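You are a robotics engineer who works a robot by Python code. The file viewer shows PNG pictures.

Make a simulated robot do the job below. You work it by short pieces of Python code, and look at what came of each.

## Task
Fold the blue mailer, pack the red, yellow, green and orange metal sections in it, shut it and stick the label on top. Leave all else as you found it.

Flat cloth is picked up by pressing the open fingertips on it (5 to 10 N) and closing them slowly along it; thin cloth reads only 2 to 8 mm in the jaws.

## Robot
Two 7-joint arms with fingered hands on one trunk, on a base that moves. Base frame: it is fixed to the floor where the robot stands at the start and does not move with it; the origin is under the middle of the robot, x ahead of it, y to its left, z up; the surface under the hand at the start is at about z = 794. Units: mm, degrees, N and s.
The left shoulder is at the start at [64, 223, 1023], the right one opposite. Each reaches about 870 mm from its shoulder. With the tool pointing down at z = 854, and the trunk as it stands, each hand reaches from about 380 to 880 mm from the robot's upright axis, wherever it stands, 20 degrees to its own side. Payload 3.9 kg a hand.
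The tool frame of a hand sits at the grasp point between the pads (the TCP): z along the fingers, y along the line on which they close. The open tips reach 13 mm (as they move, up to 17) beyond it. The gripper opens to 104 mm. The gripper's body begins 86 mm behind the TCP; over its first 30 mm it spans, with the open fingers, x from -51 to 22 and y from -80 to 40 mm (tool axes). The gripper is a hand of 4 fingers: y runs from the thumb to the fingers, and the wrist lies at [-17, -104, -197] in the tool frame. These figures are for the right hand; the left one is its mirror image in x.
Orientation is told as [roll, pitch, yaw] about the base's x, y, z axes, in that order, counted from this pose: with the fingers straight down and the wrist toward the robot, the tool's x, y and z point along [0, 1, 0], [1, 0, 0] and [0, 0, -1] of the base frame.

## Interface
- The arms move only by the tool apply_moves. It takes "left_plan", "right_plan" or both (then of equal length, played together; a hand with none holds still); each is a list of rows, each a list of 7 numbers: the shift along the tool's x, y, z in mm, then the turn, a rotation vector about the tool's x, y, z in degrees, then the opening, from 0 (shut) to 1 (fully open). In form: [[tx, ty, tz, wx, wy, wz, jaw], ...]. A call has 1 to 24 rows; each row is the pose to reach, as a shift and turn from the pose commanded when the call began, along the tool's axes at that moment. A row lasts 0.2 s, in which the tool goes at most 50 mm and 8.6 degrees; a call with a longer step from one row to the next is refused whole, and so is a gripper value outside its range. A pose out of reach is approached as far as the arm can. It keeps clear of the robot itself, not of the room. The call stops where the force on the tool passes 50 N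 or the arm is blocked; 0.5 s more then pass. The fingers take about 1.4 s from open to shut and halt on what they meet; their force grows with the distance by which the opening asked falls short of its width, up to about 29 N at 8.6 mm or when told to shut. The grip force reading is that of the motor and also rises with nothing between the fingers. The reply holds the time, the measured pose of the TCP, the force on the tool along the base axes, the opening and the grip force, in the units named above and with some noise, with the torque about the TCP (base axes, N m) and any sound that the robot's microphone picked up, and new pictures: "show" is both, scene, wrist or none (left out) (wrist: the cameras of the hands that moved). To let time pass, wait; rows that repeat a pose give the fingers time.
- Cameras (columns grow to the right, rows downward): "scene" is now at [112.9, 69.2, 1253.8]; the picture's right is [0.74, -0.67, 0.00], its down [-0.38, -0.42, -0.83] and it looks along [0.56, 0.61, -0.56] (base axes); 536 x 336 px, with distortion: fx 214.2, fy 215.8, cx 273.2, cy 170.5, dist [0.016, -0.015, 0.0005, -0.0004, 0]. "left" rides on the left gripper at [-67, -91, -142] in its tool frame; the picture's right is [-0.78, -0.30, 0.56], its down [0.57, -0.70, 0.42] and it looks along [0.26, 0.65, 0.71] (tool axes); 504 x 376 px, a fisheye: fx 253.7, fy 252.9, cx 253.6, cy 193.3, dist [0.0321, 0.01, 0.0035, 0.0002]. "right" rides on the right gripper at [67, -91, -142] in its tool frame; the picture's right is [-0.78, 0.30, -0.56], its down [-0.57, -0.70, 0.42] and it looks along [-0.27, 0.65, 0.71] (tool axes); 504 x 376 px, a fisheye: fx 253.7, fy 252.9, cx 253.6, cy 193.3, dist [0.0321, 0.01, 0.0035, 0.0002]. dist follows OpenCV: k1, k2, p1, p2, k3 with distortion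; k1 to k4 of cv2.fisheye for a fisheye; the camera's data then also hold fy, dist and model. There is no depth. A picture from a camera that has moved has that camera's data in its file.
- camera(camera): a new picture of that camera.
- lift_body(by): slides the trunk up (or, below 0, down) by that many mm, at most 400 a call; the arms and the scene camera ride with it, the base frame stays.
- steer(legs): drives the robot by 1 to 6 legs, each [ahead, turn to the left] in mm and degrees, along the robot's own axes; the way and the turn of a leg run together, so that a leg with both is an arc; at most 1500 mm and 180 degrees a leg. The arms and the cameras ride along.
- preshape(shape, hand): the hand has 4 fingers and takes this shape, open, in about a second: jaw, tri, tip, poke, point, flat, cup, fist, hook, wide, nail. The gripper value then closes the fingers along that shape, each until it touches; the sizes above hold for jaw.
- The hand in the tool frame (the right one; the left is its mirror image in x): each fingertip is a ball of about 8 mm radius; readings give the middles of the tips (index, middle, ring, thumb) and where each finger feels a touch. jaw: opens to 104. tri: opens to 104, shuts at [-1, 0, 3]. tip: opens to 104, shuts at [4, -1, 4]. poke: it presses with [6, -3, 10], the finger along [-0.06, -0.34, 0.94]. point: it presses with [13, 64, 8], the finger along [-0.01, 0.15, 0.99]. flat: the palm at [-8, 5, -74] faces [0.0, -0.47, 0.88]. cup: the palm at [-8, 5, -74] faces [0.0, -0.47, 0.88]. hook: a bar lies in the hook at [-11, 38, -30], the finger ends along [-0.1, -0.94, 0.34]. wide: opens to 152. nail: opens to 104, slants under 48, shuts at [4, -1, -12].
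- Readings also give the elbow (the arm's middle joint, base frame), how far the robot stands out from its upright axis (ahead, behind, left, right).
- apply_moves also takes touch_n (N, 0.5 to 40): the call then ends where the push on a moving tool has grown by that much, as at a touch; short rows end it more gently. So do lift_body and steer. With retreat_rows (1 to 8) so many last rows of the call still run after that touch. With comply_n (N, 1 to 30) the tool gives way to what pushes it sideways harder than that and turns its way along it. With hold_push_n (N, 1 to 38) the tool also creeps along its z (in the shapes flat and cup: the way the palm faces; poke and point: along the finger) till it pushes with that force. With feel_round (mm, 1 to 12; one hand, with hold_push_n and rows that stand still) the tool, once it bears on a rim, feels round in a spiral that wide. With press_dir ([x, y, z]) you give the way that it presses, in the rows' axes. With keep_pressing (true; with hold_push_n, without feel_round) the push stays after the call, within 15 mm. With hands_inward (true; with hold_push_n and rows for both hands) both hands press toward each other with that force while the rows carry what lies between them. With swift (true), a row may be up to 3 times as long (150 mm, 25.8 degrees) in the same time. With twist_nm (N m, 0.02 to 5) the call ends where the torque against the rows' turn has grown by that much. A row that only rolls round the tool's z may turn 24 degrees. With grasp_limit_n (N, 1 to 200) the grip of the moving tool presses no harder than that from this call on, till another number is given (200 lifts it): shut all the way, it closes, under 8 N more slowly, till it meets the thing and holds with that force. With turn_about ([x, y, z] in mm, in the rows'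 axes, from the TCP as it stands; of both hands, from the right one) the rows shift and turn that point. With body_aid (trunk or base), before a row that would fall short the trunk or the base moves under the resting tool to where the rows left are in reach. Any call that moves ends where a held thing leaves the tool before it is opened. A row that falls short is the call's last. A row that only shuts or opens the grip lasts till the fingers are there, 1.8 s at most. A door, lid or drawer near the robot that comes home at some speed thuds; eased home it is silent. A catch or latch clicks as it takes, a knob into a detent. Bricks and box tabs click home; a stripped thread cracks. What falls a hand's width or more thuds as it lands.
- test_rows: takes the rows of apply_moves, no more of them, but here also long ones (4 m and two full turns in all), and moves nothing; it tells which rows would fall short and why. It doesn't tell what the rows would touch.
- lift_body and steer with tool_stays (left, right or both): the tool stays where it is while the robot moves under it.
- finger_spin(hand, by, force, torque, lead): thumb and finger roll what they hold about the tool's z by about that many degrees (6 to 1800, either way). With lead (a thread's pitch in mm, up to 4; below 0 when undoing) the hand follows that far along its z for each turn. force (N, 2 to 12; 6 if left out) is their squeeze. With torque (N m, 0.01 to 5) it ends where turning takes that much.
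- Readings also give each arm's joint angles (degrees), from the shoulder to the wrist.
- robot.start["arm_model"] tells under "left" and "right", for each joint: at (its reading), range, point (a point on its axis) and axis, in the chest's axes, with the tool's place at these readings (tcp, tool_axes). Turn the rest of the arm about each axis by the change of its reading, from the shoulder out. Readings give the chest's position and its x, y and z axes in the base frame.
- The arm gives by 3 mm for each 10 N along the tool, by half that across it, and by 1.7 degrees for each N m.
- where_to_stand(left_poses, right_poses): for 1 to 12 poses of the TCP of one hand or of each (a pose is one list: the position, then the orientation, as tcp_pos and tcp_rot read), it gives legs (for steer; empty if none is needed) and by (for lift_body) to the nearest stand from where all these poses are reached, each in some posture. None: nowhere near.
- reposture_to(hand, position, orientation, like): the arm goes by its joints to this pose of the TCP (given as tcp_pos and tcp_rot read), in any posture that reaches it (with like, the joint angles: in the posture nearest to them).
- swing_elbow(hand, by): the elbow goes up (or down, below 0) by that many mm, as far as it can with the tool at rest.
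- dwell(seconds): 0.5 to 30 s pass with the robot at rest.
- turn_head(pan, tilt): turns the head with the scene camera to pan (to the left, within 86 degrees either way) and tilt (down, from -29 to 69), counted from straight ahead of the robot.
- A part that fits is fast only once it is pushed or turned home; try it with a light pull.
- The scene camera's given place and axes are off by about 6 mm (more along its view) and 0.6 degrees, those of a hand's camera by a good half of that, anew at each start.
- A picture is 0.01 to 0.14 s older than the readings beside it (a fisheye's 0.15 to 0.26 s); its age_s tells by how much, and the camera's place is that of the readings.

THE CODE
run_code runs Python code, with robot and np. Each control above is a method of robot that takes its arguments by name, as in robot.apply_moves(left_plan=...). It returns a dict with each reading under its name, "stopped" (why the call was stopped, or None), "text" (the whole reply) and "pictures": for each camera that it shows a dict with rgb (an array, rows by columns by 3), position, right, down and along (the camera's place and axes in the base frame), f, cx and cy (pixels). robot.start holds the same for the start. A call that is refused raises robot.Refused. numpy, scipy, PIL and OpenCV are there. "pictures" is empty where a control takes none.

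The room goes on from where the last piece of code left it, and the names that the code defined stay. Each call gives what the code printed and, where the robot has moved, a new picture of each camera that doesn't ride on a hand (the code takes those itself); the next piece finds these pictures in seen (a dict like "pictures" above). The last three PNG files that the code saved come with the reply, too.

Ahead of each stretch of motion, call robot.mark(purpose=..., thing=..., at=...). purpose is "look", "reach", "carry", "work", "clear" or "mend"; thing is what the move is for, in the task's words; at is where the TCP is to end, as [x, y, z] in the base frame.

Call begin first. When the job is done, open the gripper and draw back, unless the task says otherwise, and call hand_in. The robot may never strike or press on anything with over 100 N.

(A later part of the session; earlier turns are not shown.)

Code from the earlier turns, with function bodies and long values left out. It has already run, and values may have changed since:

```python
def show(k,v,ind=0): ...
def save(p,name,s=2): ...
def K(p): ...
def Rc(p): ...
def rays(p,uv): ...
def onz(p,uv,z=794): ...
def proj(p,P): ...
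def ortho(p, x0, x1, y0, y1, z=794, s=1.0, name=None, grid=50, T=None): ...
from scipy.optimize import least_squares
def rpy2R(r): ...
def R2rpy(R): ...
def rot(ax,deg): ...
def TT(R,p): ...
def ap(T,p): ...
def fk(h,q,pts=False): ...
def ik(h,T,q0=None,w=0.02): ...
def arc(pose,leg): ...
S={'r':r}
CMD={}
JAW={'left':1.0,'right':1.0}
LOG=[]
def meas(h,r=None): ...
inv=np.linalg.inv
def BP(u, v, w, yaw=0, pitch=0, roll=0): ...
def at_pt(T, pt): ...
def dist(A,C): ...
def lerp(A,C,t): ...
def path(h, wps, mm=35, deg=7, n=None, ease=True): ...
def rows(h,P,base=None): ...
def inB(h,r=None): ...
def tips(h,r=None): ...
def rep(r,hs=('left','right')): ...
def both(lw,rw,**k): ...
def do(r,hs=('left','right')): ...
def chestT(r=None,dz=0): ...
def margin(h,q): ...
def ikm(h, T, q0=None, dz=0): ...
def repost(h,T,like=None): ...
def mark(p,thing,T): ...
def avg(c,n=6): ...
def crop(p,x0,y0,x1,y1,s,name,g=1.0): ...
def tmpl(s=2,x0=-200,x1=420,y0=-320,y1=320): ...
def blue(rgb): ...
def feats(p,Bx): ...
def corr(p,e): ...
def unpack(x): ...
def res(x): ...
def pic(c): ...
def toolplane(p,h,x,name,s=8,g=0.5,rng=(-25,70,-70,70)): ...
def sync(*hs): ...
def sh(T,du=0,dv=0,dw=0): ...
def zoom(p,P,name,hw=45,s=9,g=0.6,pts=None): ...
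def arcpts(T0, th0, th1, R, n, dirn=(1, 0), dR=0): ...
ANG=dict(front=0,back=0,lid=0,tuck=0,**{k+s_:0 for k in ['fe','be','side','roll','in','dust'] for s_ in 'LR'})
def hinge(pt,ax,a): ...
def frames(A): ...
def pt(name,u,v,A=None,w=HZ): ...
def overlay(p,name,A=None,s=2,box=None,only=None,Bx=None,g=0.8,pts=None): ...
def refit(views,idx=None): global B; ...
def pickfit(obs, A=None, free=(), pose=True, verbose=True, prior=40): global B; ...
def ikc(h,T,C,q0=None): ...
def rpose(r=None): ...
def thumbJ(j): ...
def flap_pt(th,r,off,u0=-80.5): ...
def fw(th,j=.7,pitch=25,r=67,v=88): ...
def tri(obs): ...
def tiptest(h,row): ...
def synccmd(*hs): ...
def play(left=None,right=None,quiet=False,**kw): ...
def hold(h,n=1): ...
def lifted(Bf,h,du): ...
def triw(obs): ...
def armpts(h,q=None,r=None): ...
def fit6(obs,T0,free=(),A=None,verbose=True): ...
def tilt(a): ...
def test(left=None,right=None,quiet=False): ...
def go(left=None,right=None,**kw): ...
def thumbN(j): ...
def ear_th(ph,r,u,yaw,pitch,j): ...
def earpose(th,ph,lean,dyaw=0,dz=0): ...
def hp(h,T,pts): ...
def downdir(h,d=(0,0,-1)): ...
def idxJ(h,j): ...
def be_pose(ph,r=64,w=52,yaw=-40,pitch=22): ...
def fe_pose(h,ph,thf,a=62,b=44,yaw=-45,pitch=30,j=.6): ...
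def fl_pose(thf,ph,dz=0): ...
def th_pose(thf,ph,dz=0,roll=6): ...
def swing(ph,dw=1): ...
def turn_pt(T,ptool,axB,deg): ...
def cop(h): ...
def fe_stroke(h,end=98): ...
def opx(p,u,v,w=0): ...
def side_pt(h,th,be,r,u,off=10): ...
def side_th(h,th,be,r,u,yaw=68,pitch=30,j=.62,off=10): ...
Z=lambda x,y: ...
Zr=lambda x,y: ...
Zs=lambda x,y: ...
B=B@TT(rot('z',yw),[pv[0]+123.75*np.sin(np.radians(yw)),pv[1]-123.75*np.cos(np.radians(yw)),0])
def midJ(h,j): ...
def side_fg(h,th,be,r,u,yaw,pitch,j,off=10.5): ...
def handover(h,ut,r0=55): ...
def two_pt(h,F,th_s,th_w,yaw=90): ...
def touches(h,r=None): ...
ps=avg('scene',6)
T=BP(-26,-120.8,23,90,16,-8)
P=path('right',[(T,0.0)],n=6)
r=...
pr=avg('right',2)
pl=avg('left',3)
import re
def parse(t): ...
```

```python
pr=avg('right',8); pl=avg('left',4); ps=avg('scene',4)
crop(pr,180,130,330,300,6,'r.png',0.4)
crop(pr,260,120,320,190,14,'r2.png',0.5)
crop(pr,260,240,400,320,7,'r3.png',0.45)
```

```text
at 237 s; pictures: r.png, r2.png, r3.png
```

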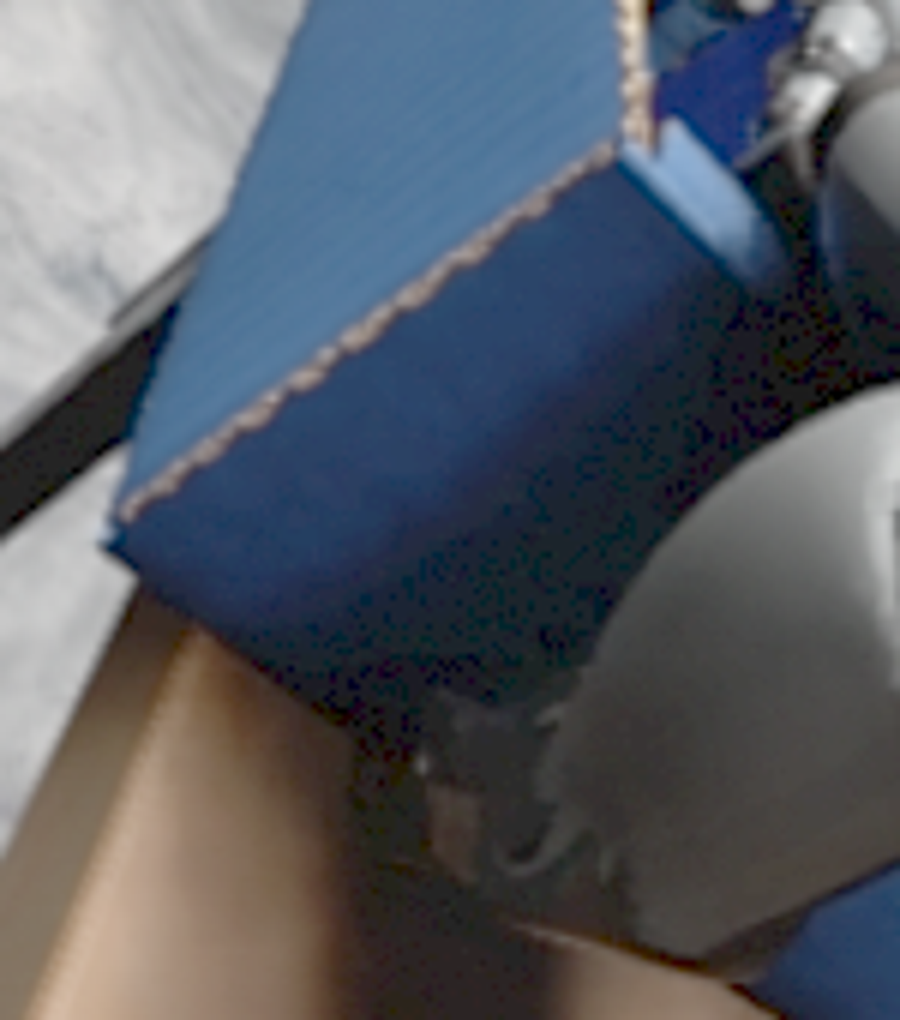

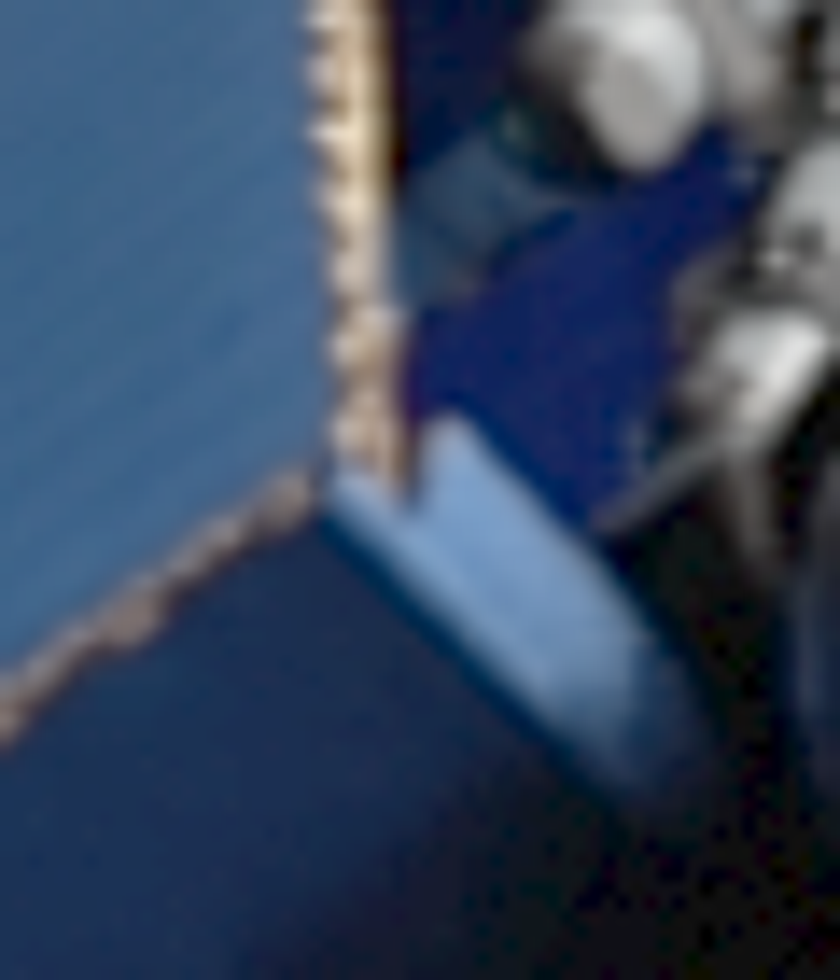

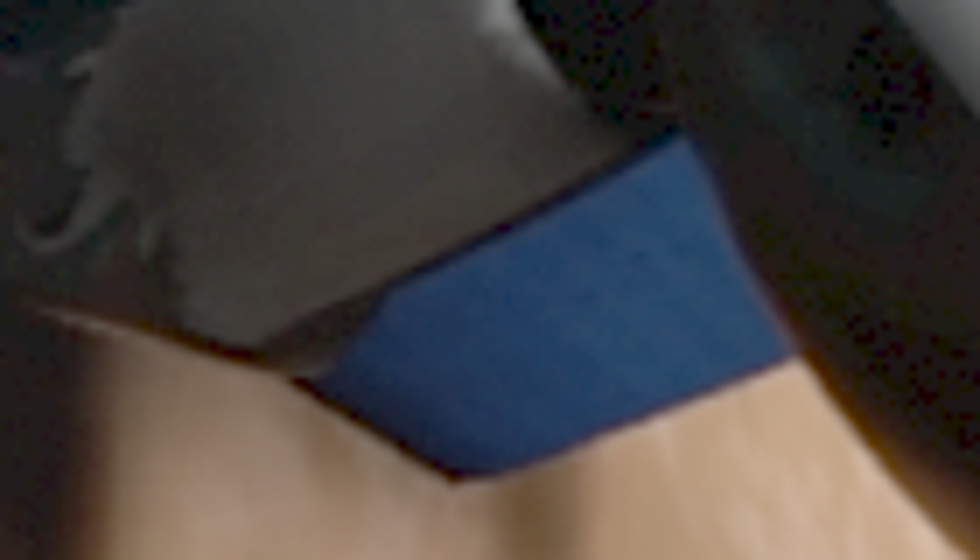

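```python
def px(x,y,s,x0,y0): return np.array([x0+x/s-.5,y0+y/s-.5])
O=[((-81,-125.25,78.75),px(322,510,14,260,120)),((-81,-125.25,0.5),px(100,545,6,180,130)),((81,-125.25,0.5),px(455,483,7,260,240))]
def f(x):
    T=B@TT(rot('z',x[3]+1e-9),x[:3])
    return np.r_[np.concatenate([proj(pr,ap(T,np.array(P_,float)))[0]-q for P_,q in O]),proj(pr,ap(T,np.array([81,-125.25,x[4]])))[0]-px(797,357,7,260,240)]
s=least_squares(f,[0,0,0,0,50.]); print(np.round(s.x,1),np.round(s.fun,1))
Tn=B@TT(rot('z',s.x[3]),s.x[:3])
def g(x): return proj(pr,ap(Tn,np.array([-78,x[0],x[1]])))[0]-px(450,412,14,260,120)
s2=least_squares(g,[-115,81.]); print(s2.x,s2.fun, ap(inv(Tn),pr['position']))
for P_ in [(-78,-115.25,80.25),(-78,-115.9,83.2),(-78,-116.75,80.25),(-78,-123.75,80.25),(-81,-123.75,80.25),(-80.5,-120,78.5)]:
    print(P_,np.round((proj(pr,ap(Tn,np.array(P_)))[0]+.5-[260,120])*14))
print([ (i,np.round(ap(inv(Tn)@B,p_),1)) for i,p_ in touches('right')])
```

```text
[ 7.7  4.3 -0.9  1.4 56.3] [ 0.7 -0.4 -0.   0.3 -1.1  0.8 -0.3 -0.6]
[-117.6   82.6] [0. 0.] [-132.4 -248.   121.1]
(-78, -115.25, 80.25) [405. 419.]
(-78, -115.9, 83.2) [460. 385.]
(-78, -116.75, 80.25) [405. 436.]
(-78, -123.75, 80.25) [410. 516.]
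(-81, -123.75, 80.25) [361. 465.]
(-80.5, -120, 78.5) [335. 455.]
[(0, array([ -57.2, -119.7,   82.3])), (1, array([ -24.8, -117.8,   19.3])), (2, array([  -6.3, -116.6,   25.8])), (3, array([ -38.9, -130.4,    6.9]))]
at 237 s; pictures: none, as the robot has not moved
```

```python
B=B@TT(rot('z',2.0),[6.5,1.5,0])
r=play(right=hold('right',6),hold_push_n=32,press_dir=downdir('right'),grasp_limit_n=200); print(tips('right'),touches('right')); rep(r,('left',))
pr=avg('right',6)
crop(pr,260,120,320,190,14,'r2.png',0.5)
```

```text
t 238.6 stopped: None
  > left_mean force: [2.82, 1.57, 21.94]
  > left_still pressing with: 23
  > left_touch: [-, -, -, [-25.7, 14.8, -63.8]]
  > right_mean force: [-1.58, -5.51, 31.57]
  > right_touch: [[10.3, 22.0, -63.5], [-11.1, 7.1, 2.2], [-32.1, 10.0, -0.7], [1.6, -5.6, 3.9]]
  > right joints allow a turn about the tool's z of: [130.0, -160.0]
  right B [ -36.7 -120.4   15.7] [ -8.3 -15.4  87.9] F [-4.  -4.3 31.6] M [-83.  33.  -6.] w 10.5 gf 29.1 err [15.7  0.7] q [  74   51 -116  105   33   11   22]
[[ -43.4 -109.3   14.8]
 [ -24.9 -109.    18. ]
 [  -5.8 -108.7   23. ]
 [ -37.1 -130.1   12.2]] [(0, array([ -55.9, -114.7,   80.7])), (1, array([ -25.2, -113.8,   17. ])), (2, array([  -4.8, -113.3,   23.5])), (3, array([ -37.9, -124.6,   10.2]))]
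t 238.6 stopped: None
  > left_mean force: [2.82, 1.57, 21.94]
  > left_still pressing with: 23
  > left_touch: [-, -, -, [-25.7, 14.8, -63.8]]
  > right_mean force: [-1.58, -5.51, 31.57]
  > right_touch: [[10.3, 22.0, -63.5], [-11.1, 7.1, 2.2], [-32.1, 10.0, -0.7], [1.6, -5.6, 3.9]]
  > right joints allow a turn about the tool's z of: [130.0, -160.0]
  left B [-20.7 105.2   5.6] [-12.3 -21.5 -89.9] F [ 2.7  0.8 20.4] M [21. 32.  2.] w 96.1 gf 0.1 err [8.7 0.2] q [  8  34  -3  87  95 -94 -74]
at 239 s; pictures: scene, r2.png
```

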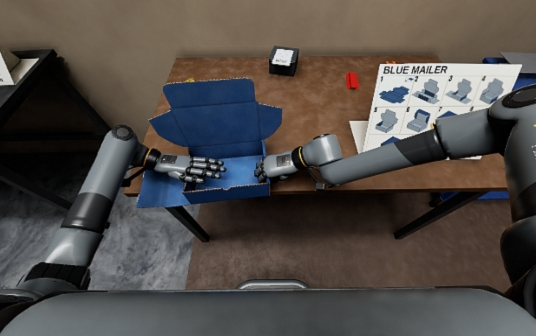

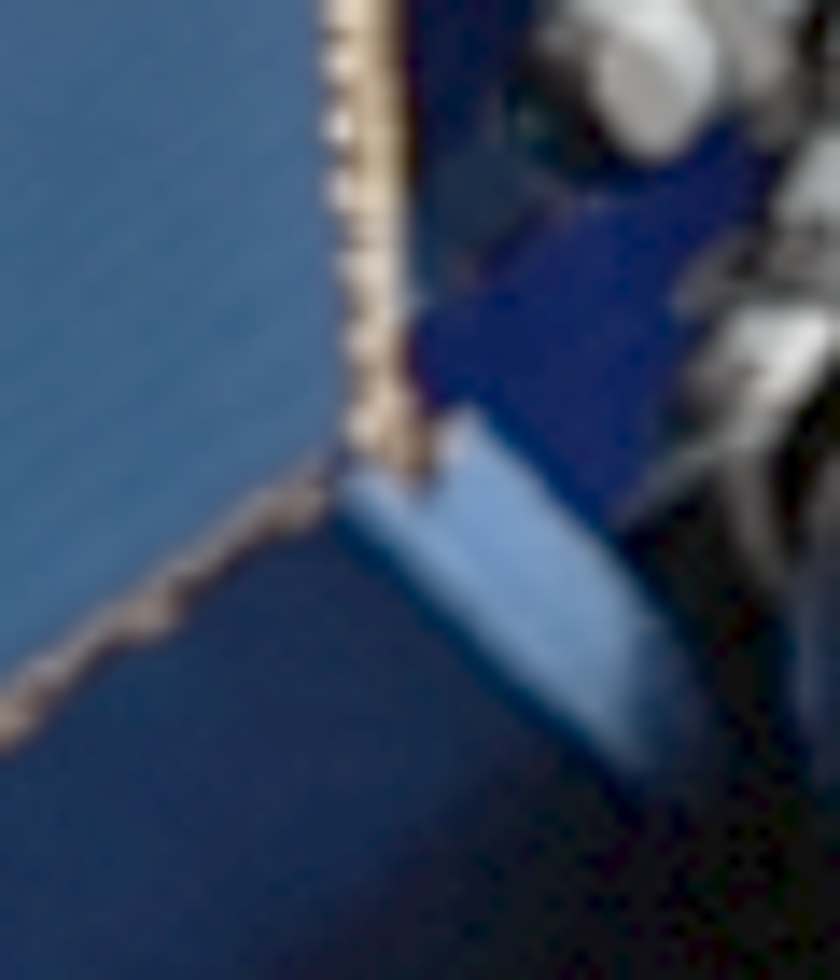

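```python
synccmd('left')
POKE={'left':np.array([-6,-3,10.]),'right':np.array([6,-3,10.])}
Ml=meas('left')
TL1=sh(Ml,-15,-25,75)
for yaw,pitch in [(-20,20),(-30,22),(-40,25)]:
    TP_=at_pt(BP(36,-117.5,82,yaw,pitch),POKE['left'])
    box=np.array([[x,y,z] for x in (-24,51) for y,z in ((42,-50),(30,-12),(-56,-60),(-56,-129),(20,-100))]+[[-67,-91,-142],[17,-104,-197]])
    print(yaw,pitch,np.round(ap(inv(B)@TP_,box)).tolist())
    print(test(left=path('left',[TL1,sh(TP_,-10,20,60),TP_])))
ps=avg('scene',4); overlay(ps,'s.png',s=4,box=(130,70,330,230))
```

```text
-20 20 [[50.0, -142.0, 154.0], [52.0, -142.0, 114.0], [-39.0, -109.0, 130.0], [-62.0, -101.0, 194.0], [15.0, -129.0, 193.0], [76.0, -71.0, 154.0], [78.0, -72.0, 114.0], [-14.0, -39.0, 130.0], [-36.0, -31.0, 194.0], [40.0, -58.0, 193.0], [-111.0, -129.0, 195.0], [-112.0, -39.0, 242.0]]
test 17 ['every row is in reach']
True
-30 22 [[44.0, -143.0, 154.0], [46.0, -144.0, 115.0], [-38.0, -95.0, 127.0], [-61.0, -82.0, 191.0], [10.0, -123.0, 193.0], [81.0, -78.0, 154.0], [84.0, -79.0, 115.0], [-1.0, -30.0, 127.0], [-23.0, -18.0, 191.0], [47.0, -58.0, 193.0], [-114.0, -101.0, 190.0], [-101.0, -12.0, 236.0]]
test 16 ['every row is in reach']
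True
-40 25 [[36.0, -141.0, 155.0], [40.0, -145.0, 116.0], [-35.0, -81.0, 123.0], [-57.0, -63.0, 186.0], [5.0, -115.0, 191.0], [84.0, -84.0, 155.0], [88.0, -87.0, 116.0], [13.0, -24.0, 123.0], [-9.0, -5.0, 186.0], [53.0, -57.0, 191.0], [-114.0, -72.0, 183.0], [-86.0, 15.0, 227.0]]
test 14 ['every row is in reach']
True
at 239 s; pictures: scene, s.png
```

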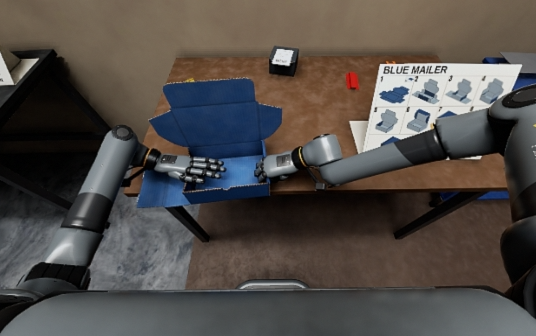

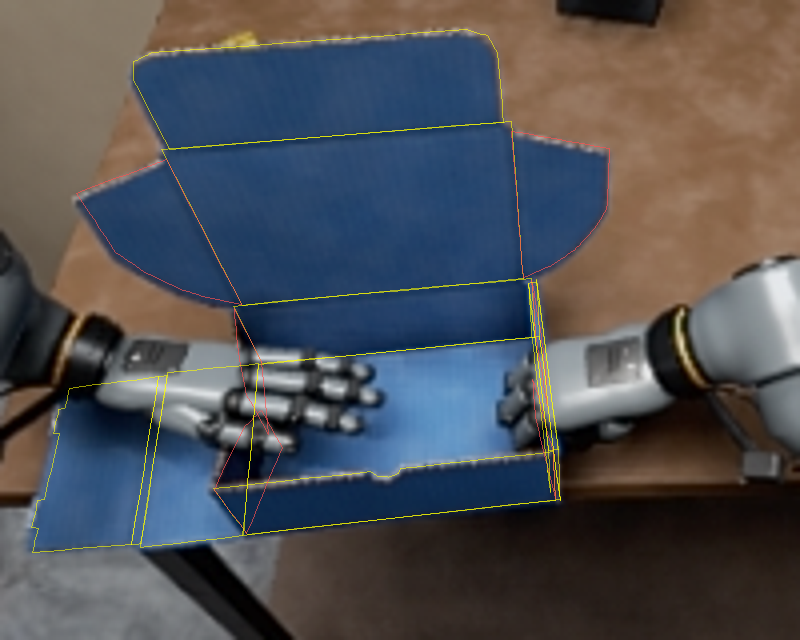

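```python
TR=BP(-36.5,-120.6,13,88,13.5,-8)
TL1=sh(Ml,-12,-15,62)
mark('mend','blue mailer: right inner wall, tabs not yet in',TR)
r=go(right=path('right',[(TR,0.0)],n=3),grasp_limit_n=10); print(touches('right'))
TP_=at_pt(BP(33,-117.5,82+9,-22,17),POKE['left'])
mark('reach','blue mailer: top of the right side wall',TP_)
r=go(left=path('left',[sh(Ml,0,0,12),TL1],mm=25)); rep(r,('right',))
do(robot.preshape(shape='poke',hand='left'),('left',)); synccmd('left')
print(S['r']['left_fingertips'],S['r']['left_grip_width'],touches('right'))
pl=avg('left',6); crop(pl,0,0,504,376,2,'l.png',0.6)
overlay(pl,'l2.png',s=6,box=(180,110,340,260),only=['sideR','rollR','inR','front'],g=0.45)
```

```text
t 239.7 stopped: None
  > left_still pressing with: 23
  > left_touch: [-, -, -, [-27.2, 14.8, -62.6]]
  > right_touch: [[6.9, 4.4, 2.4], [-11.7, 6.4, 2.0], [-30.4, 8.4, -0.7], [1.0, -5.0, 4.4]]
  > right joints allow a turn about the tool's z of: [150.0, -150.0]
  right B [ -36.7 -122.1   15.7] [ -8.2 -13.5  88.1] F [-2.1 -2.1  4. ] M [-10.   2.   3.] w 10.2 gf 10.4 err [3.1 0.2] q [  76   50 -118  106   33    9   23]
[(0, array([ -43. , -116.9,   13.4])), (1, array([ -24.6, -116.3,   16.9])), (2, array([  -6.5, -116.2,   22.5])), (3, array([ -37.2, -125.9,   10.1]))]
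t 240.9 stopped: None
  > right_touch: [[8.8, 5.9, 2.1], [-11.6, 7.2, 2.3], [-30.9, 8.7, -0.7], [0.3, -4.7, 3.5]]
  > left joints allow a turn about the tool's z of: [130.0, -150.0]
  left B [-33.6  92.1  67.2] [-12.4 -21.5 -89.8] F [ 0.1 -0.5  0.9] M [ 0.  3. -1.] w 96.1 gf 0.0 err [2.1 0.1] q [  5  37   1 101  98 -95 -63]
t 240.9 stopped: None
  > right_touch: [[8.8, 5.9, 2.1], [-11.6, 7.2, 2.3], [-30.9, 8.7, -0.7], [0.3, -4.7, 3.5]]
  > left joints allow a turn about the tool's z of: [130.0, -150.0]
  right B [ -34.  -119.9   16.4] [ -8.1 -13.5  88. ] F [ 0.2 -1.   4.5] M [-18.   5.   1.] w 10.3 gf 10.1 err [4.3 0.1] q [  76   50 -117  106   33    9   23]
t 241.8 stopped: None
  > right_touch: [[8.1, 6.1, 1.7], [-11.7, 6.8, 2.1], [-30.8, 9.5, -0.8], [0.6, -4.9, 4.0]]
  left B [-33.3  92.   66.8] [-12.4 -21.7 -89.9] F [-0.   0.4 -0.5] M [1. 2. 0.] w 0.0 gf 0.1 err [2.1 0.2] q [  5  37   1 101  98 -95 -63]
[[-8.3, 10.6, 5.7], [11.1, -2.9, -41.2], [29.6, -6.7, -47.9], [-26.5, 23.7, -12.4]] 0.0 [(0, array([ -41.5, -113. ,   15.1])), (1, array([ -21.9, -113.6,   17.5])), (2, array([  -3.3, -113. ,   23.6])), (3, array([ -34.1, -123.7,   11.3]))]
at 242 s; pictures: scene, l.png, l2.png
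```

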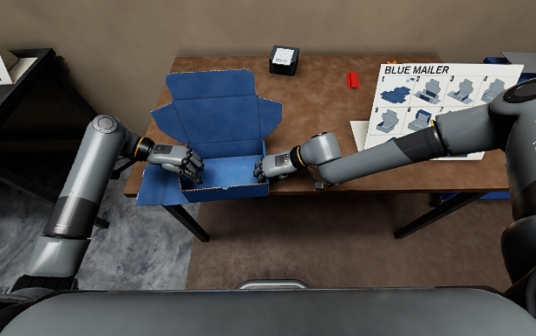

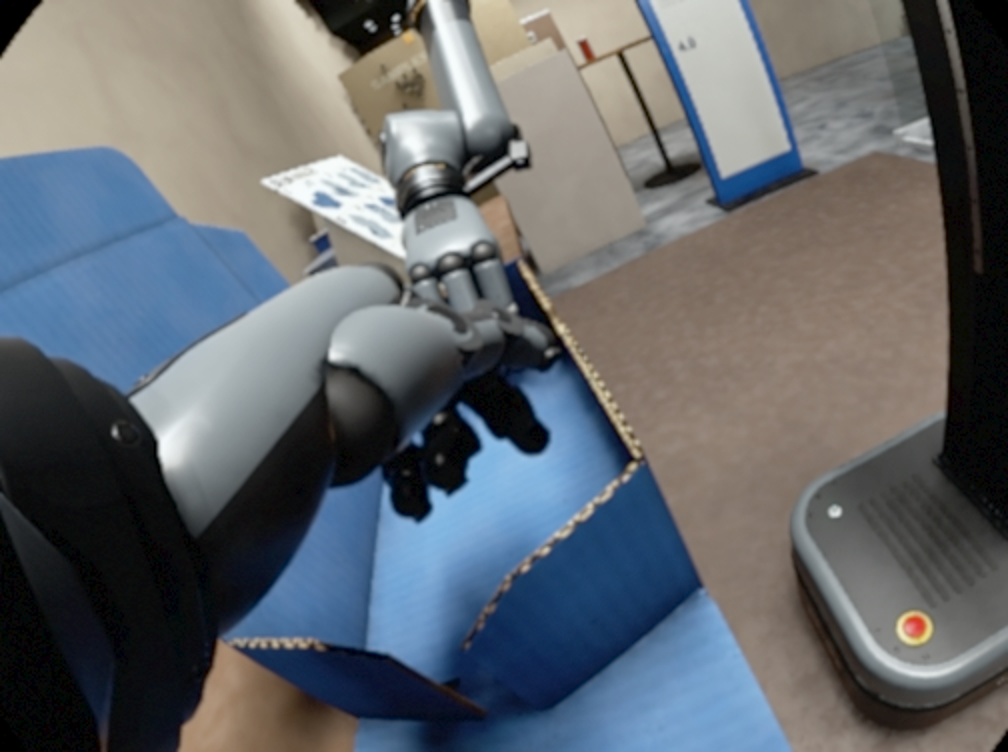

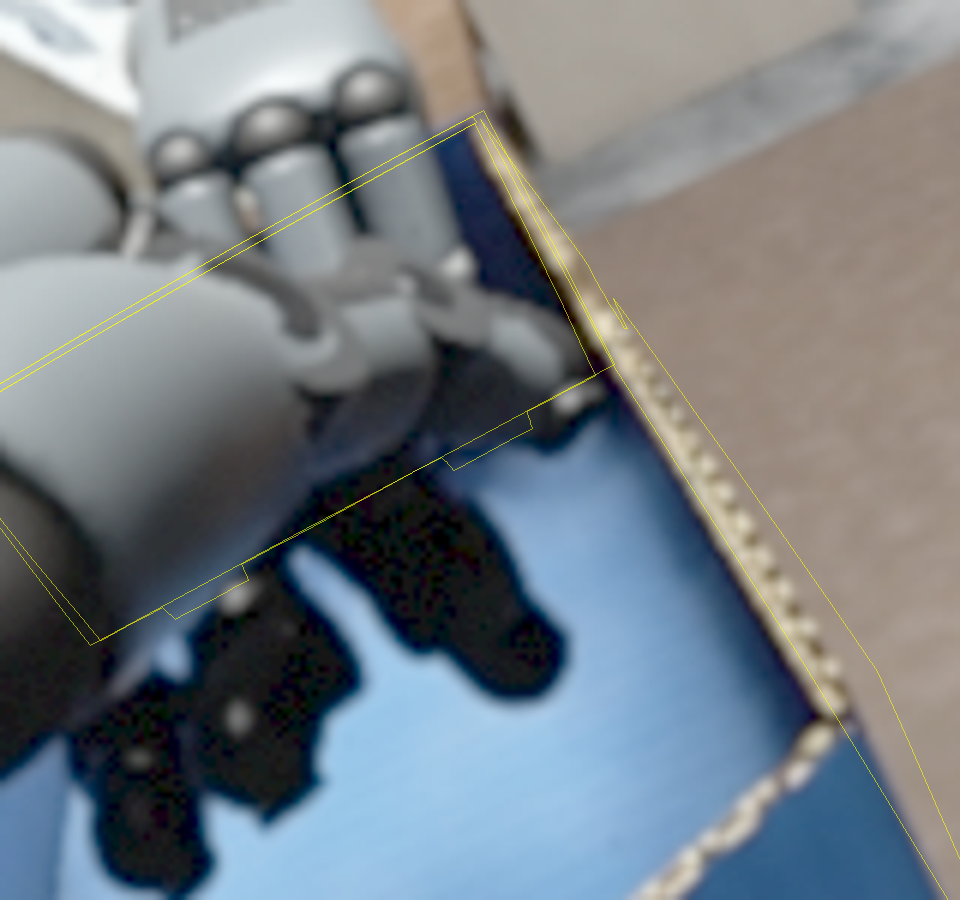

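```python
ps=avg('scene',5); pr=avg('right',4); pl=avg('left',4)
ANG.update(feL=75,beL=58,back=86,lid=-2)
overlay(ps,'s.png',s=5,box=(130,60,300,215))
overlay(pl,'l.png',s=2)
overlay(pr,'r.png',s=4,box=(160,100,400,320),only=['sideR','rollR','front'],g=0.6)
r=robot.test_rows(left_plan=[[0,0,0,0,0,0,0]]); print([l for l in r['text'].split('\n') if 'left_fingertips' in l or 'fingertips at' in l])
```

```text
['left fingertips at the last pose, as now bent (base frame): [[301.0, 495.0, 861.0], [314.0, 533.0, 895.0], [330.0, 546.0, 896.0], [290.0, 486.0, 885.0]]']
at 242 s; pictures: scene, s.png, l.png, r.png
```

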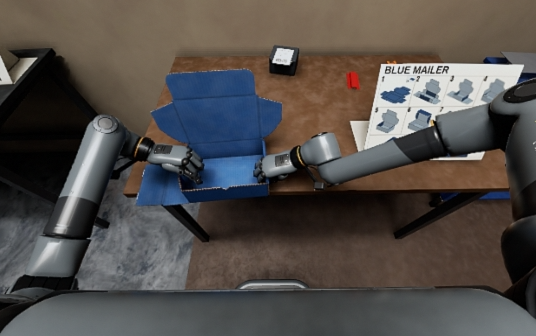

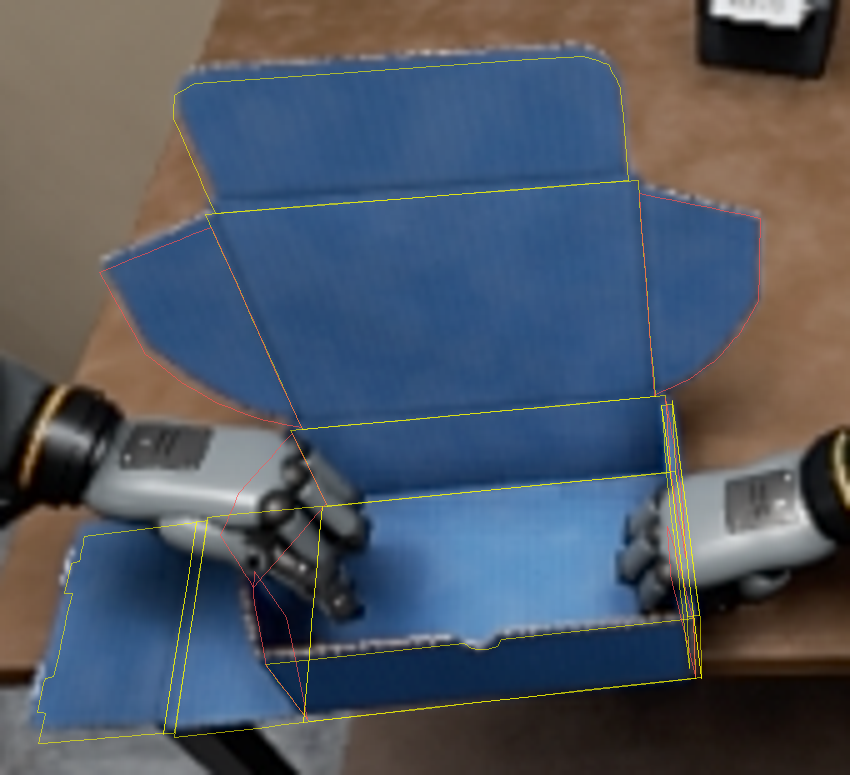

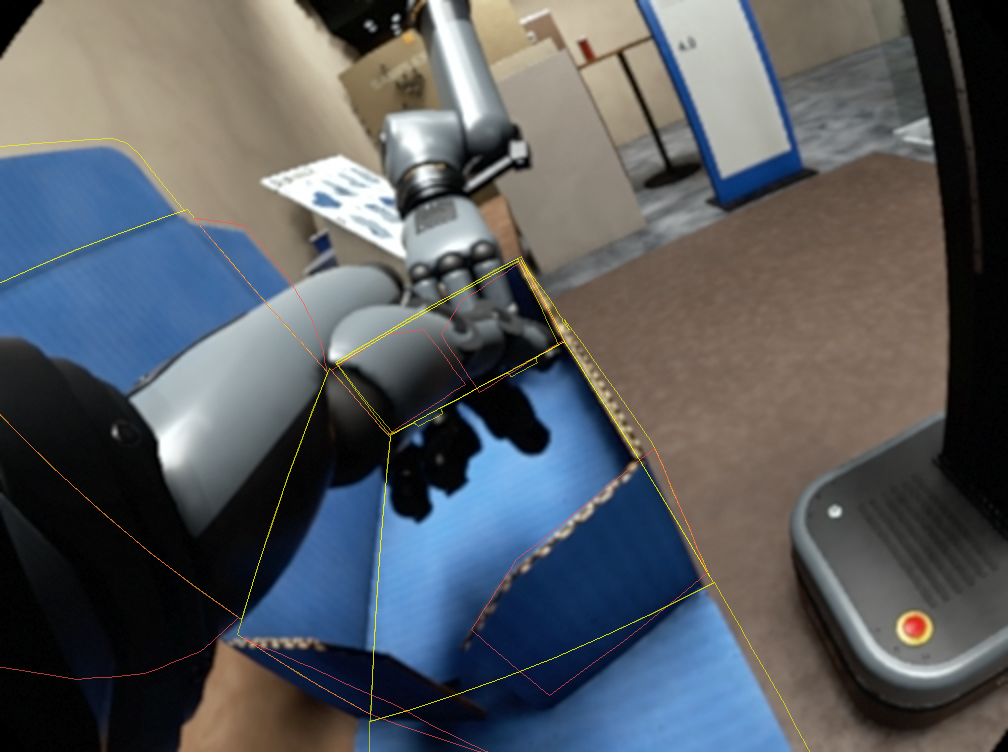

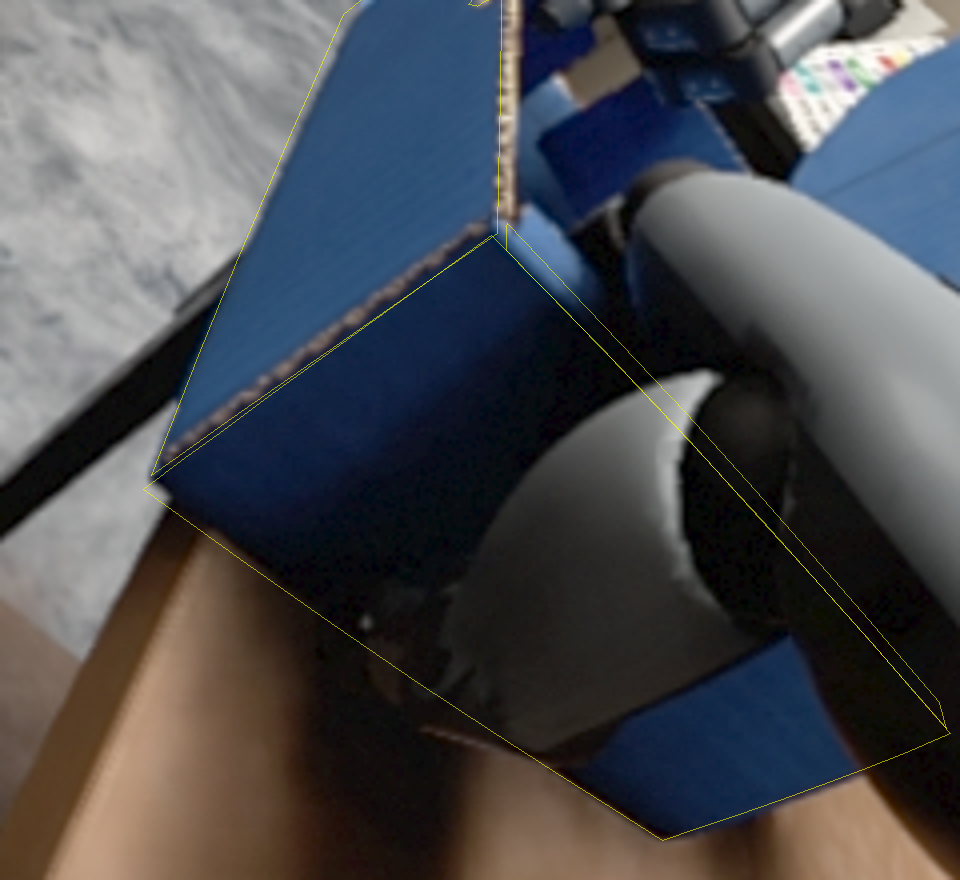

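```python
B=B@TT(np.eye(3),[2,1,0])
JAW['left']=0.0
TP_=at_pt(BP(38,-117.5,82+10,-24,17),POKE['left'])
W1=lerp(CMD['left'],TP_,0.3); W1=sh(W1,0,0,128-(inv(B)@W1)[2,3])
W2=sh(lerp(CMD['left'],TP_,0.8),0,0,0); W2=sh(W2,0,0,132-(inv(B)@W2)[2,3])
P=path('left',[W1,W2,sh(TP_,0,4,18),TP_],mm=30,deg=7.5); print(len(P))
r=go(left=P); rep(r,('right',)); print(r['left_fingertips'],tips('left'),touches('right'))
pl=avg('left',6); crop(pl,0,0,504,376,2,'l.png',0.6)
overlay(pl,'l2.png',s=6,box=(200,130,360,280),only=['sideR','rollR','inR','front','back'],g=0.45,pts=tips('left')[:1])
```

```text
12
t 244.7 stopped: None
  > right_touch: [[8.6, 5.4, 2.2], [-11.4, 6.0, 2.0], [-31.0, 8.6, -0.9], [1.0, -4.5, 5.2]]
  > left joints allow a turn about the tool's z of: [270.0, -40.0]
  left B [  38.7 -112.4  102. ] [  0.  -17.1 -23.9] F [ 0.  -0.7 -0.2] M [ 2. -1. -3.] w 0.0 gf 0.1 err [1.8 0.1] q [  4  13 -38 117 -10 -62  28]
t 244.7 stopped: None
  > right_touch: [[8.6, 5.4, 2.2], [-11.4, 6.0, 2.0], [-31.0, 8.6, -0.9], [1.0, -4.5, 5.2]]
  > left joints allow a turn about the tool's z of: [270.0, -40.0]
  right B [ -36.  -121.    16.3] [ -8.1 -13.4  88. ] F [-0.7 -0.9  5.4] M [-15.   1.  -5.] w 10.3 gf 10.7 err [4.2 0.2] q [  76   50 -117  106   33    9   23]
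[[-5.5, -18.8, -6.6], [10.7, -3.7, -45.9], [31.0, -7.1, -54.1], [-18.2, 17.2, -43.1]] [[  18.3 -109.3  102.8]
 [  27.5  -95.7  144.8]
 [  30.5  -74.8  151.6]
 [  34.8 -130.5  148.2]] [(0, array([ -44. , -114.7,   14.2])), (1, array([ -24.2, -115.5,   17.3])), (2, array([  -5.2, -114.9,   23.4])), (3, array([ -36.4, -124.1,   10.1]))]
at 245 s; pictures: scene, l.png, l2.png
```

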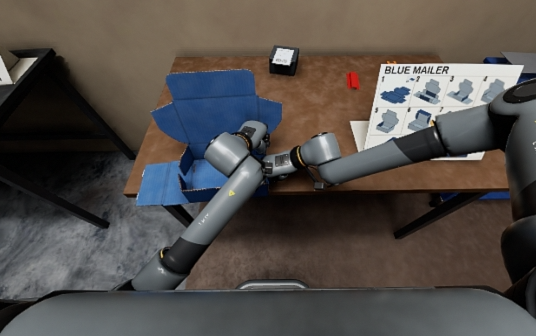

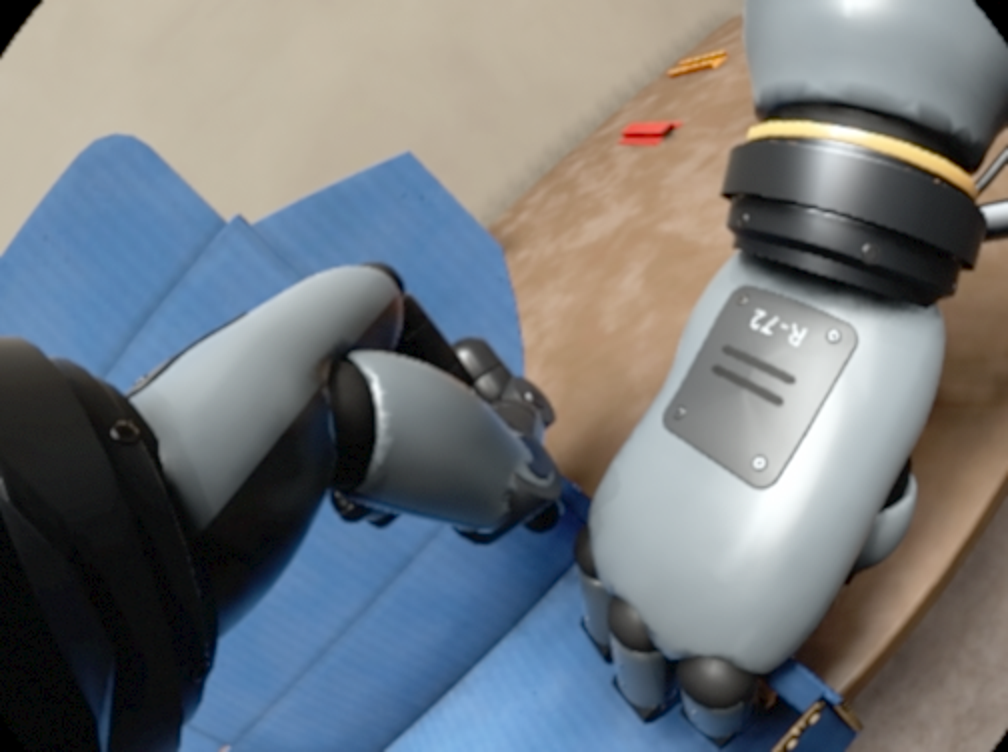

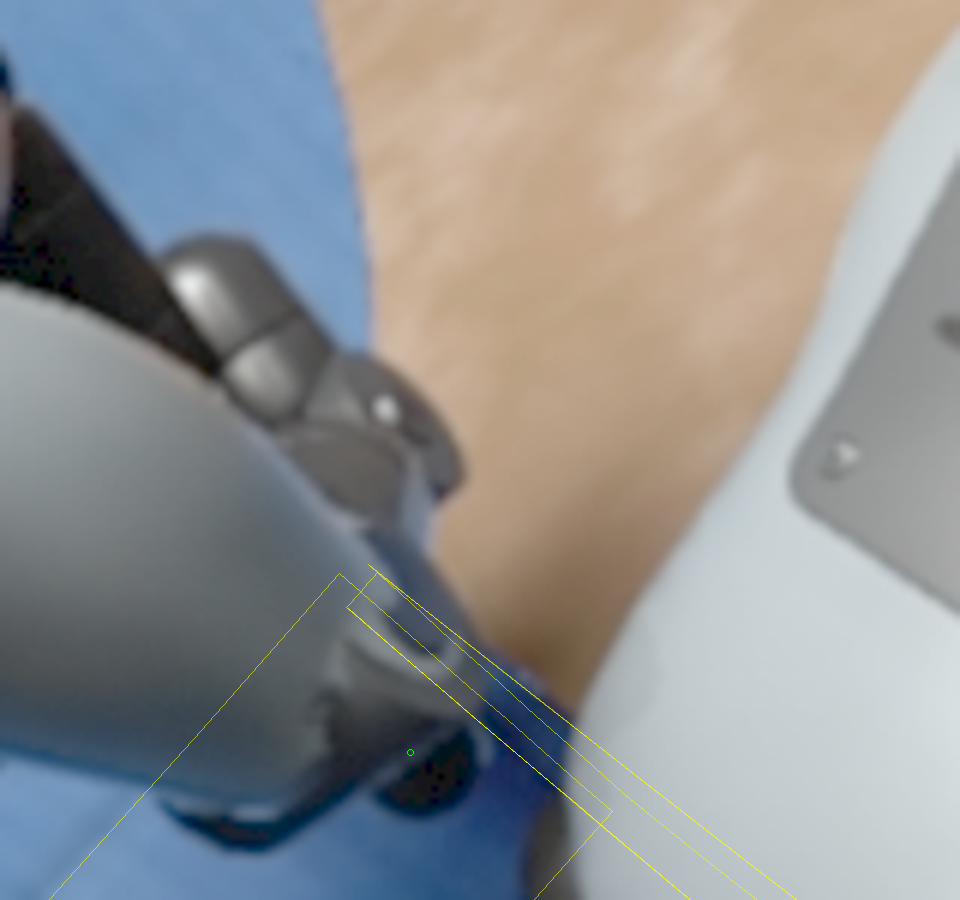

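```python
T=sh(CMD['left'],0,0,-4)
r=go(left=path('left',[(T,1.0)],n=6,ease=False)); print(r['left_fingertips'],tips('left'),touches('left'))
pl=avg('left',4)
overlay(pl,'l2.png',s=6,box=(200,130,360,280),only=['sideR','rollR','inR','front','back'],g=0.45,pts=tips('left')[:1])
```

```text
t 274.9 stopped: None
  > right_touch: [[7.6, 5.6, 2.1], [-11.3, 6.4, 1.2], [-30.7, 9.0, -0.3], [0.6, -4.4, 2.6]]
  > left joints allow a turn about the tool's z of: [270.0, -40.0]
  left B [  39.8 -110.9   97.9] [ -0.2 -17.1 -24.1] F [-0.6 -0.1  0.7] M [2. 0. 0.] w 0.0 gf 0.0 err [1.4 0.3] q [  4  13 -37 116 -10 -61  28]
[[-5.5, -18.8, -6.6], [10.7, -3.7, -45.9], [31.0, -7.1, -54.1], [-18.1, 16.4, -41.7]] [[  19.3 -107.7   98.7]
 [  28.7  -94.   140.6]
 [  31.8  -73.1  147.4]
 [  35.5 -128.7  142.6]] []
at 275 s; pictures: scene, l2.png
```

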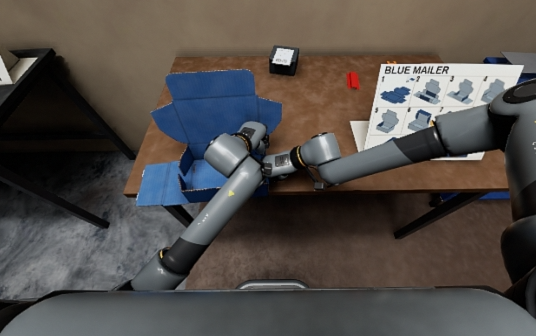

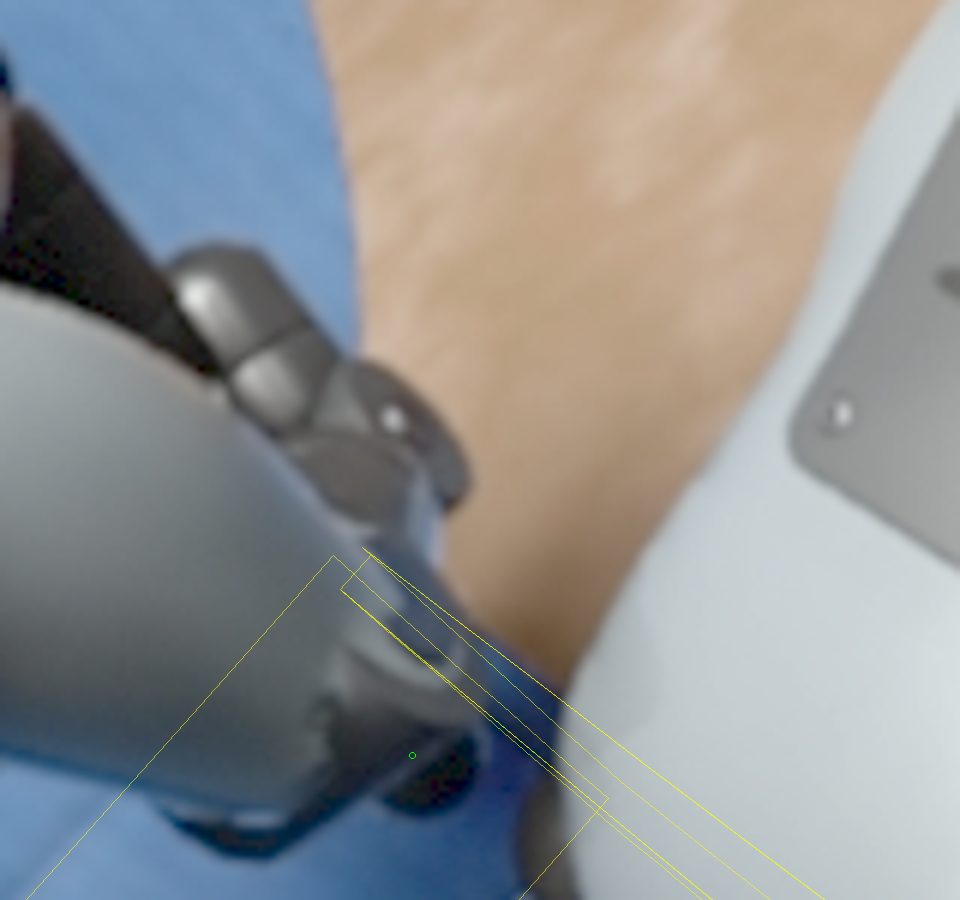

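```python
print(LOG[-1]); print(LOG[-3][:900])
pr=avg('right',3); crop(pr,0,0,504,376,2,'r.png',0.6); pl=pic('left'); crop(pl,0,0,504,376,2,'l.png',0.45)
```

```text
clock: 274.9
left_tcp_pos: [457.2, 361.5, 890.8]
left_tcp_rot: [-0.2, -17.1, 1.4]
left_ft_force: [-0.5, -0.3, 0.7]
left_moment: [0.02, 0.01, 0.0]
left_grip_width: 0.0
left_finger_force: 0.0
left_shape: poke
left_fingertips: [[-5.5, -18.8, -6.6], [10.7, -3.7, -45.9], [31.0, -7.1, -54.1], [-18.1, 16.4, -41.7]]
left_joint angles: [3.5, 13.3, -37.4, 116.1, -10.2, -61.0, 27.7]
left_elbow: [-20.5, 449.8, 932.4]
right_tcp_pos: [391.1, 319.8, 807.9]
right_tcp_rot: [-8.1, -13.5, 113.5]
right_ft_force: [0.1, -0.6, 5.2]
right_moment: [-0.16, -0.04, -0.01]
right_grip_width: 12.4
right_finger_force: 9.8
right_shape: jaw
right_fingertips: [[7.8, 12.7, 3.4], [-11.1, 14.1, 4.6], [-30.8, 15.0, 1.2], [0.2, -9.0, 1.3]]
right_touch: [[7.6, 5.6, 2.1], [-11.3, 6.4, 1.2], [-30.7, 9.0, -0.3], [0.6, -4.4, 2.6]]
right_joint angles: [76.1, 50.4, -117.2, 105.7, 32.8, 8.7, 22.9]
right_elbow: [400.6, -85.8, 1199.2]
left joints allow a turn about the tool's z of: [270.0, -40.0]
trunk travel left (down, up): [-667.0, 273.0]
robot x, y, heading: [-36.6, 151.2, 19.1]
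stands out: [574.0, 236.0, 340.0, 450.0]
chest position: [-36.8, 155.1, 1217.6]
chest axes: [[0.9446, 0.3283, 0.0003], [-0.3283, 0.9446, 0.0001], [-0.0003, -0.0002, 1.0]]
head pan, tilt: [0.0, 58.0]
clock: 241.8
left_tcp_pos: [302.4, 511.3, 859.7]
left_tcp_rot: [-12.4, -21.7, -64.4]
left_ft_force: [-0.2, 0.4, -0.5]
left_moment: [0.0, 0.02, 0.0]
left_grip_width: 0.0
left_finger_force: 0.1
left_shape: poke
left_fingertips: [[-8.3, 10.6, 5.7], [11.1, -2.9, -41.2], [29.6, -6.7, -47.9], [-26.5, 23.7, -12.4]]
left_joint angles: [4.9, 36.6, 0.7, 101.1, 97.8, -94.7, -63.2]
left_elbow: [-47.9, 568.3, 985.6]
right_tcp_pos: [393.2, 319.8, 809.3]
right_tcp_rot: [-8.1, -13.5, 113.5]
right_ft_force: [0.4, -1.4, 4.9]
right_moment: [-0.17, -0.05, 0.0]
right_grip_width: 10.3
right_finger_force: 9.6
right_shape: jaw
right_fingertips: [[7.8, 12.7, 3.4], [-10.7, 13.1, 3.4], [-30.8, 15.0, 1.2], [0.0, -9.1, 1.6]]
right_touch: [[8.1, 6.1, 1.7], [-11.7, 6.8, 2.1], [-30.8, 9.5, -0.8], [0.6, -4.9, 4.0]]
right_joint angles: [76.3, 50.5, -117.3, 105.8, 32.8, 8.7, 22.9]
right_elbow: [400.6, -85.8, 1199.2]
trunk
at 275 s; pictures: r.png, l.png
```

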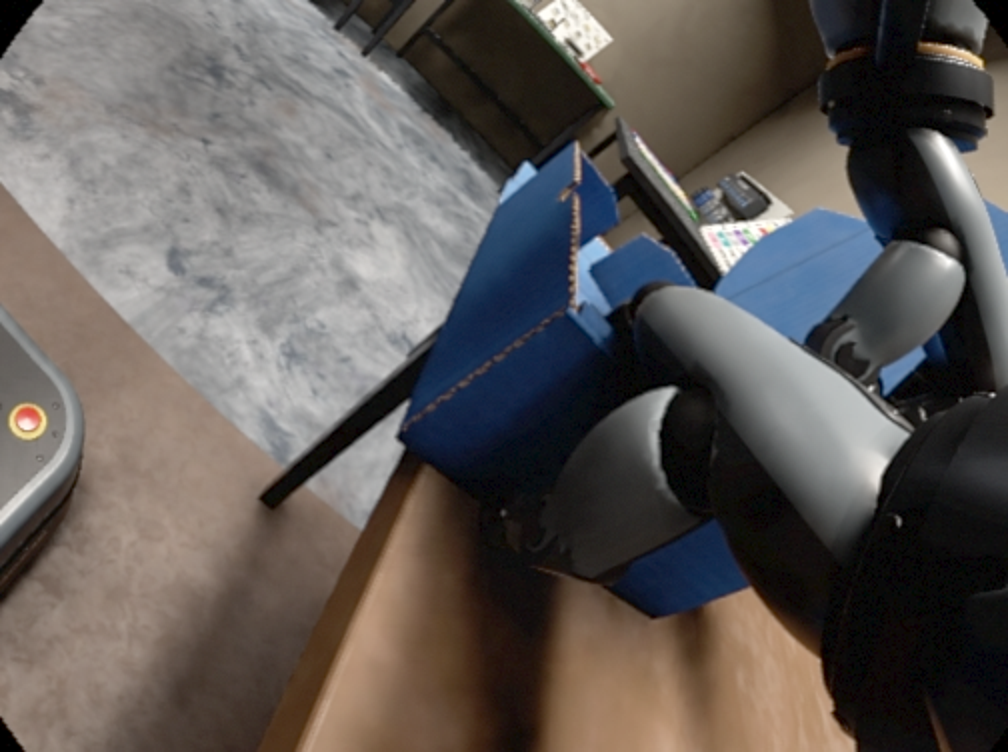

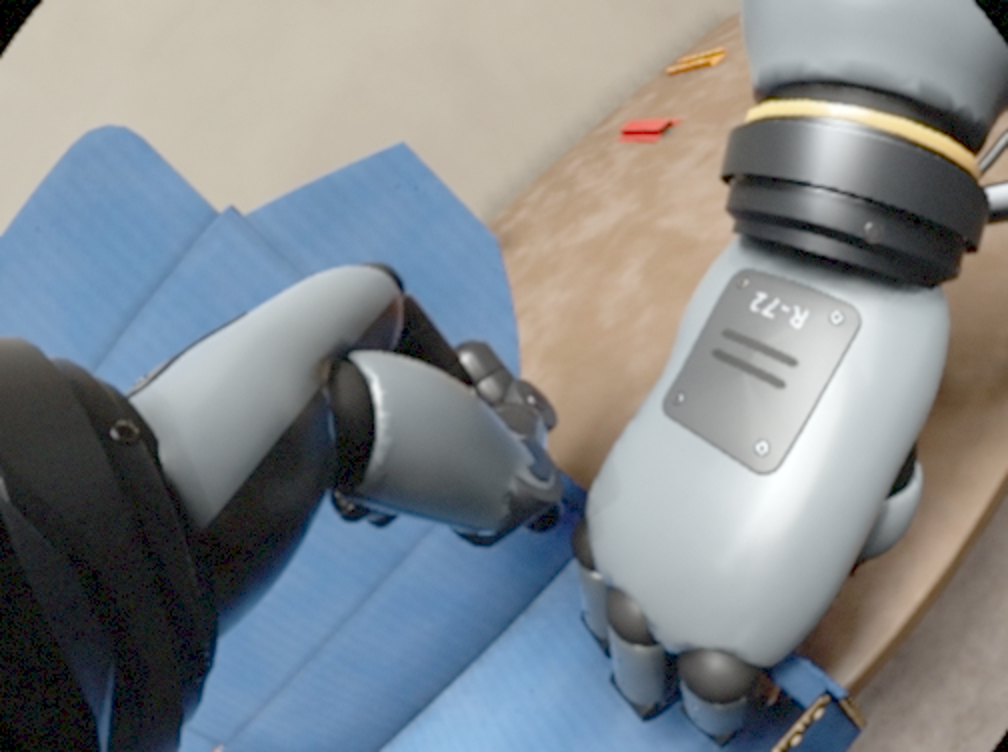

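```python
pl=avg('left',8)
M=inv(B)@meas('left')
pts=np.r_[tips('left'),ap(M,np.array([[-6,-3,10.],[-6.5,0,2.5]]))]
print(np.round(pts,1)); print(np.round((proj(pl,ap(B,pts))+.5-[190,150])*8))
overlay(pl,'l2.png',s=8,box=(190,150,310,290),only=['rollR'],g=0.4,pts=pts)
```

```text
[[  19.3 -107.7   98.7]
 [  28.7  -94.   140.6]
 [  31.8  -73.1  147.4]
 [  35.5 -128.7  142.6]
 [  37.3 -116.4   87.5]
 [  37.8 -117.1   95.5]]
[[ 630.  847.]
 [ 117.  654.]
 [-137.  792.]
 [ 374.  270.]
 [ 669.  744.]
 [ 621.  691.]]
at 275 s; pictures: l2.png
```

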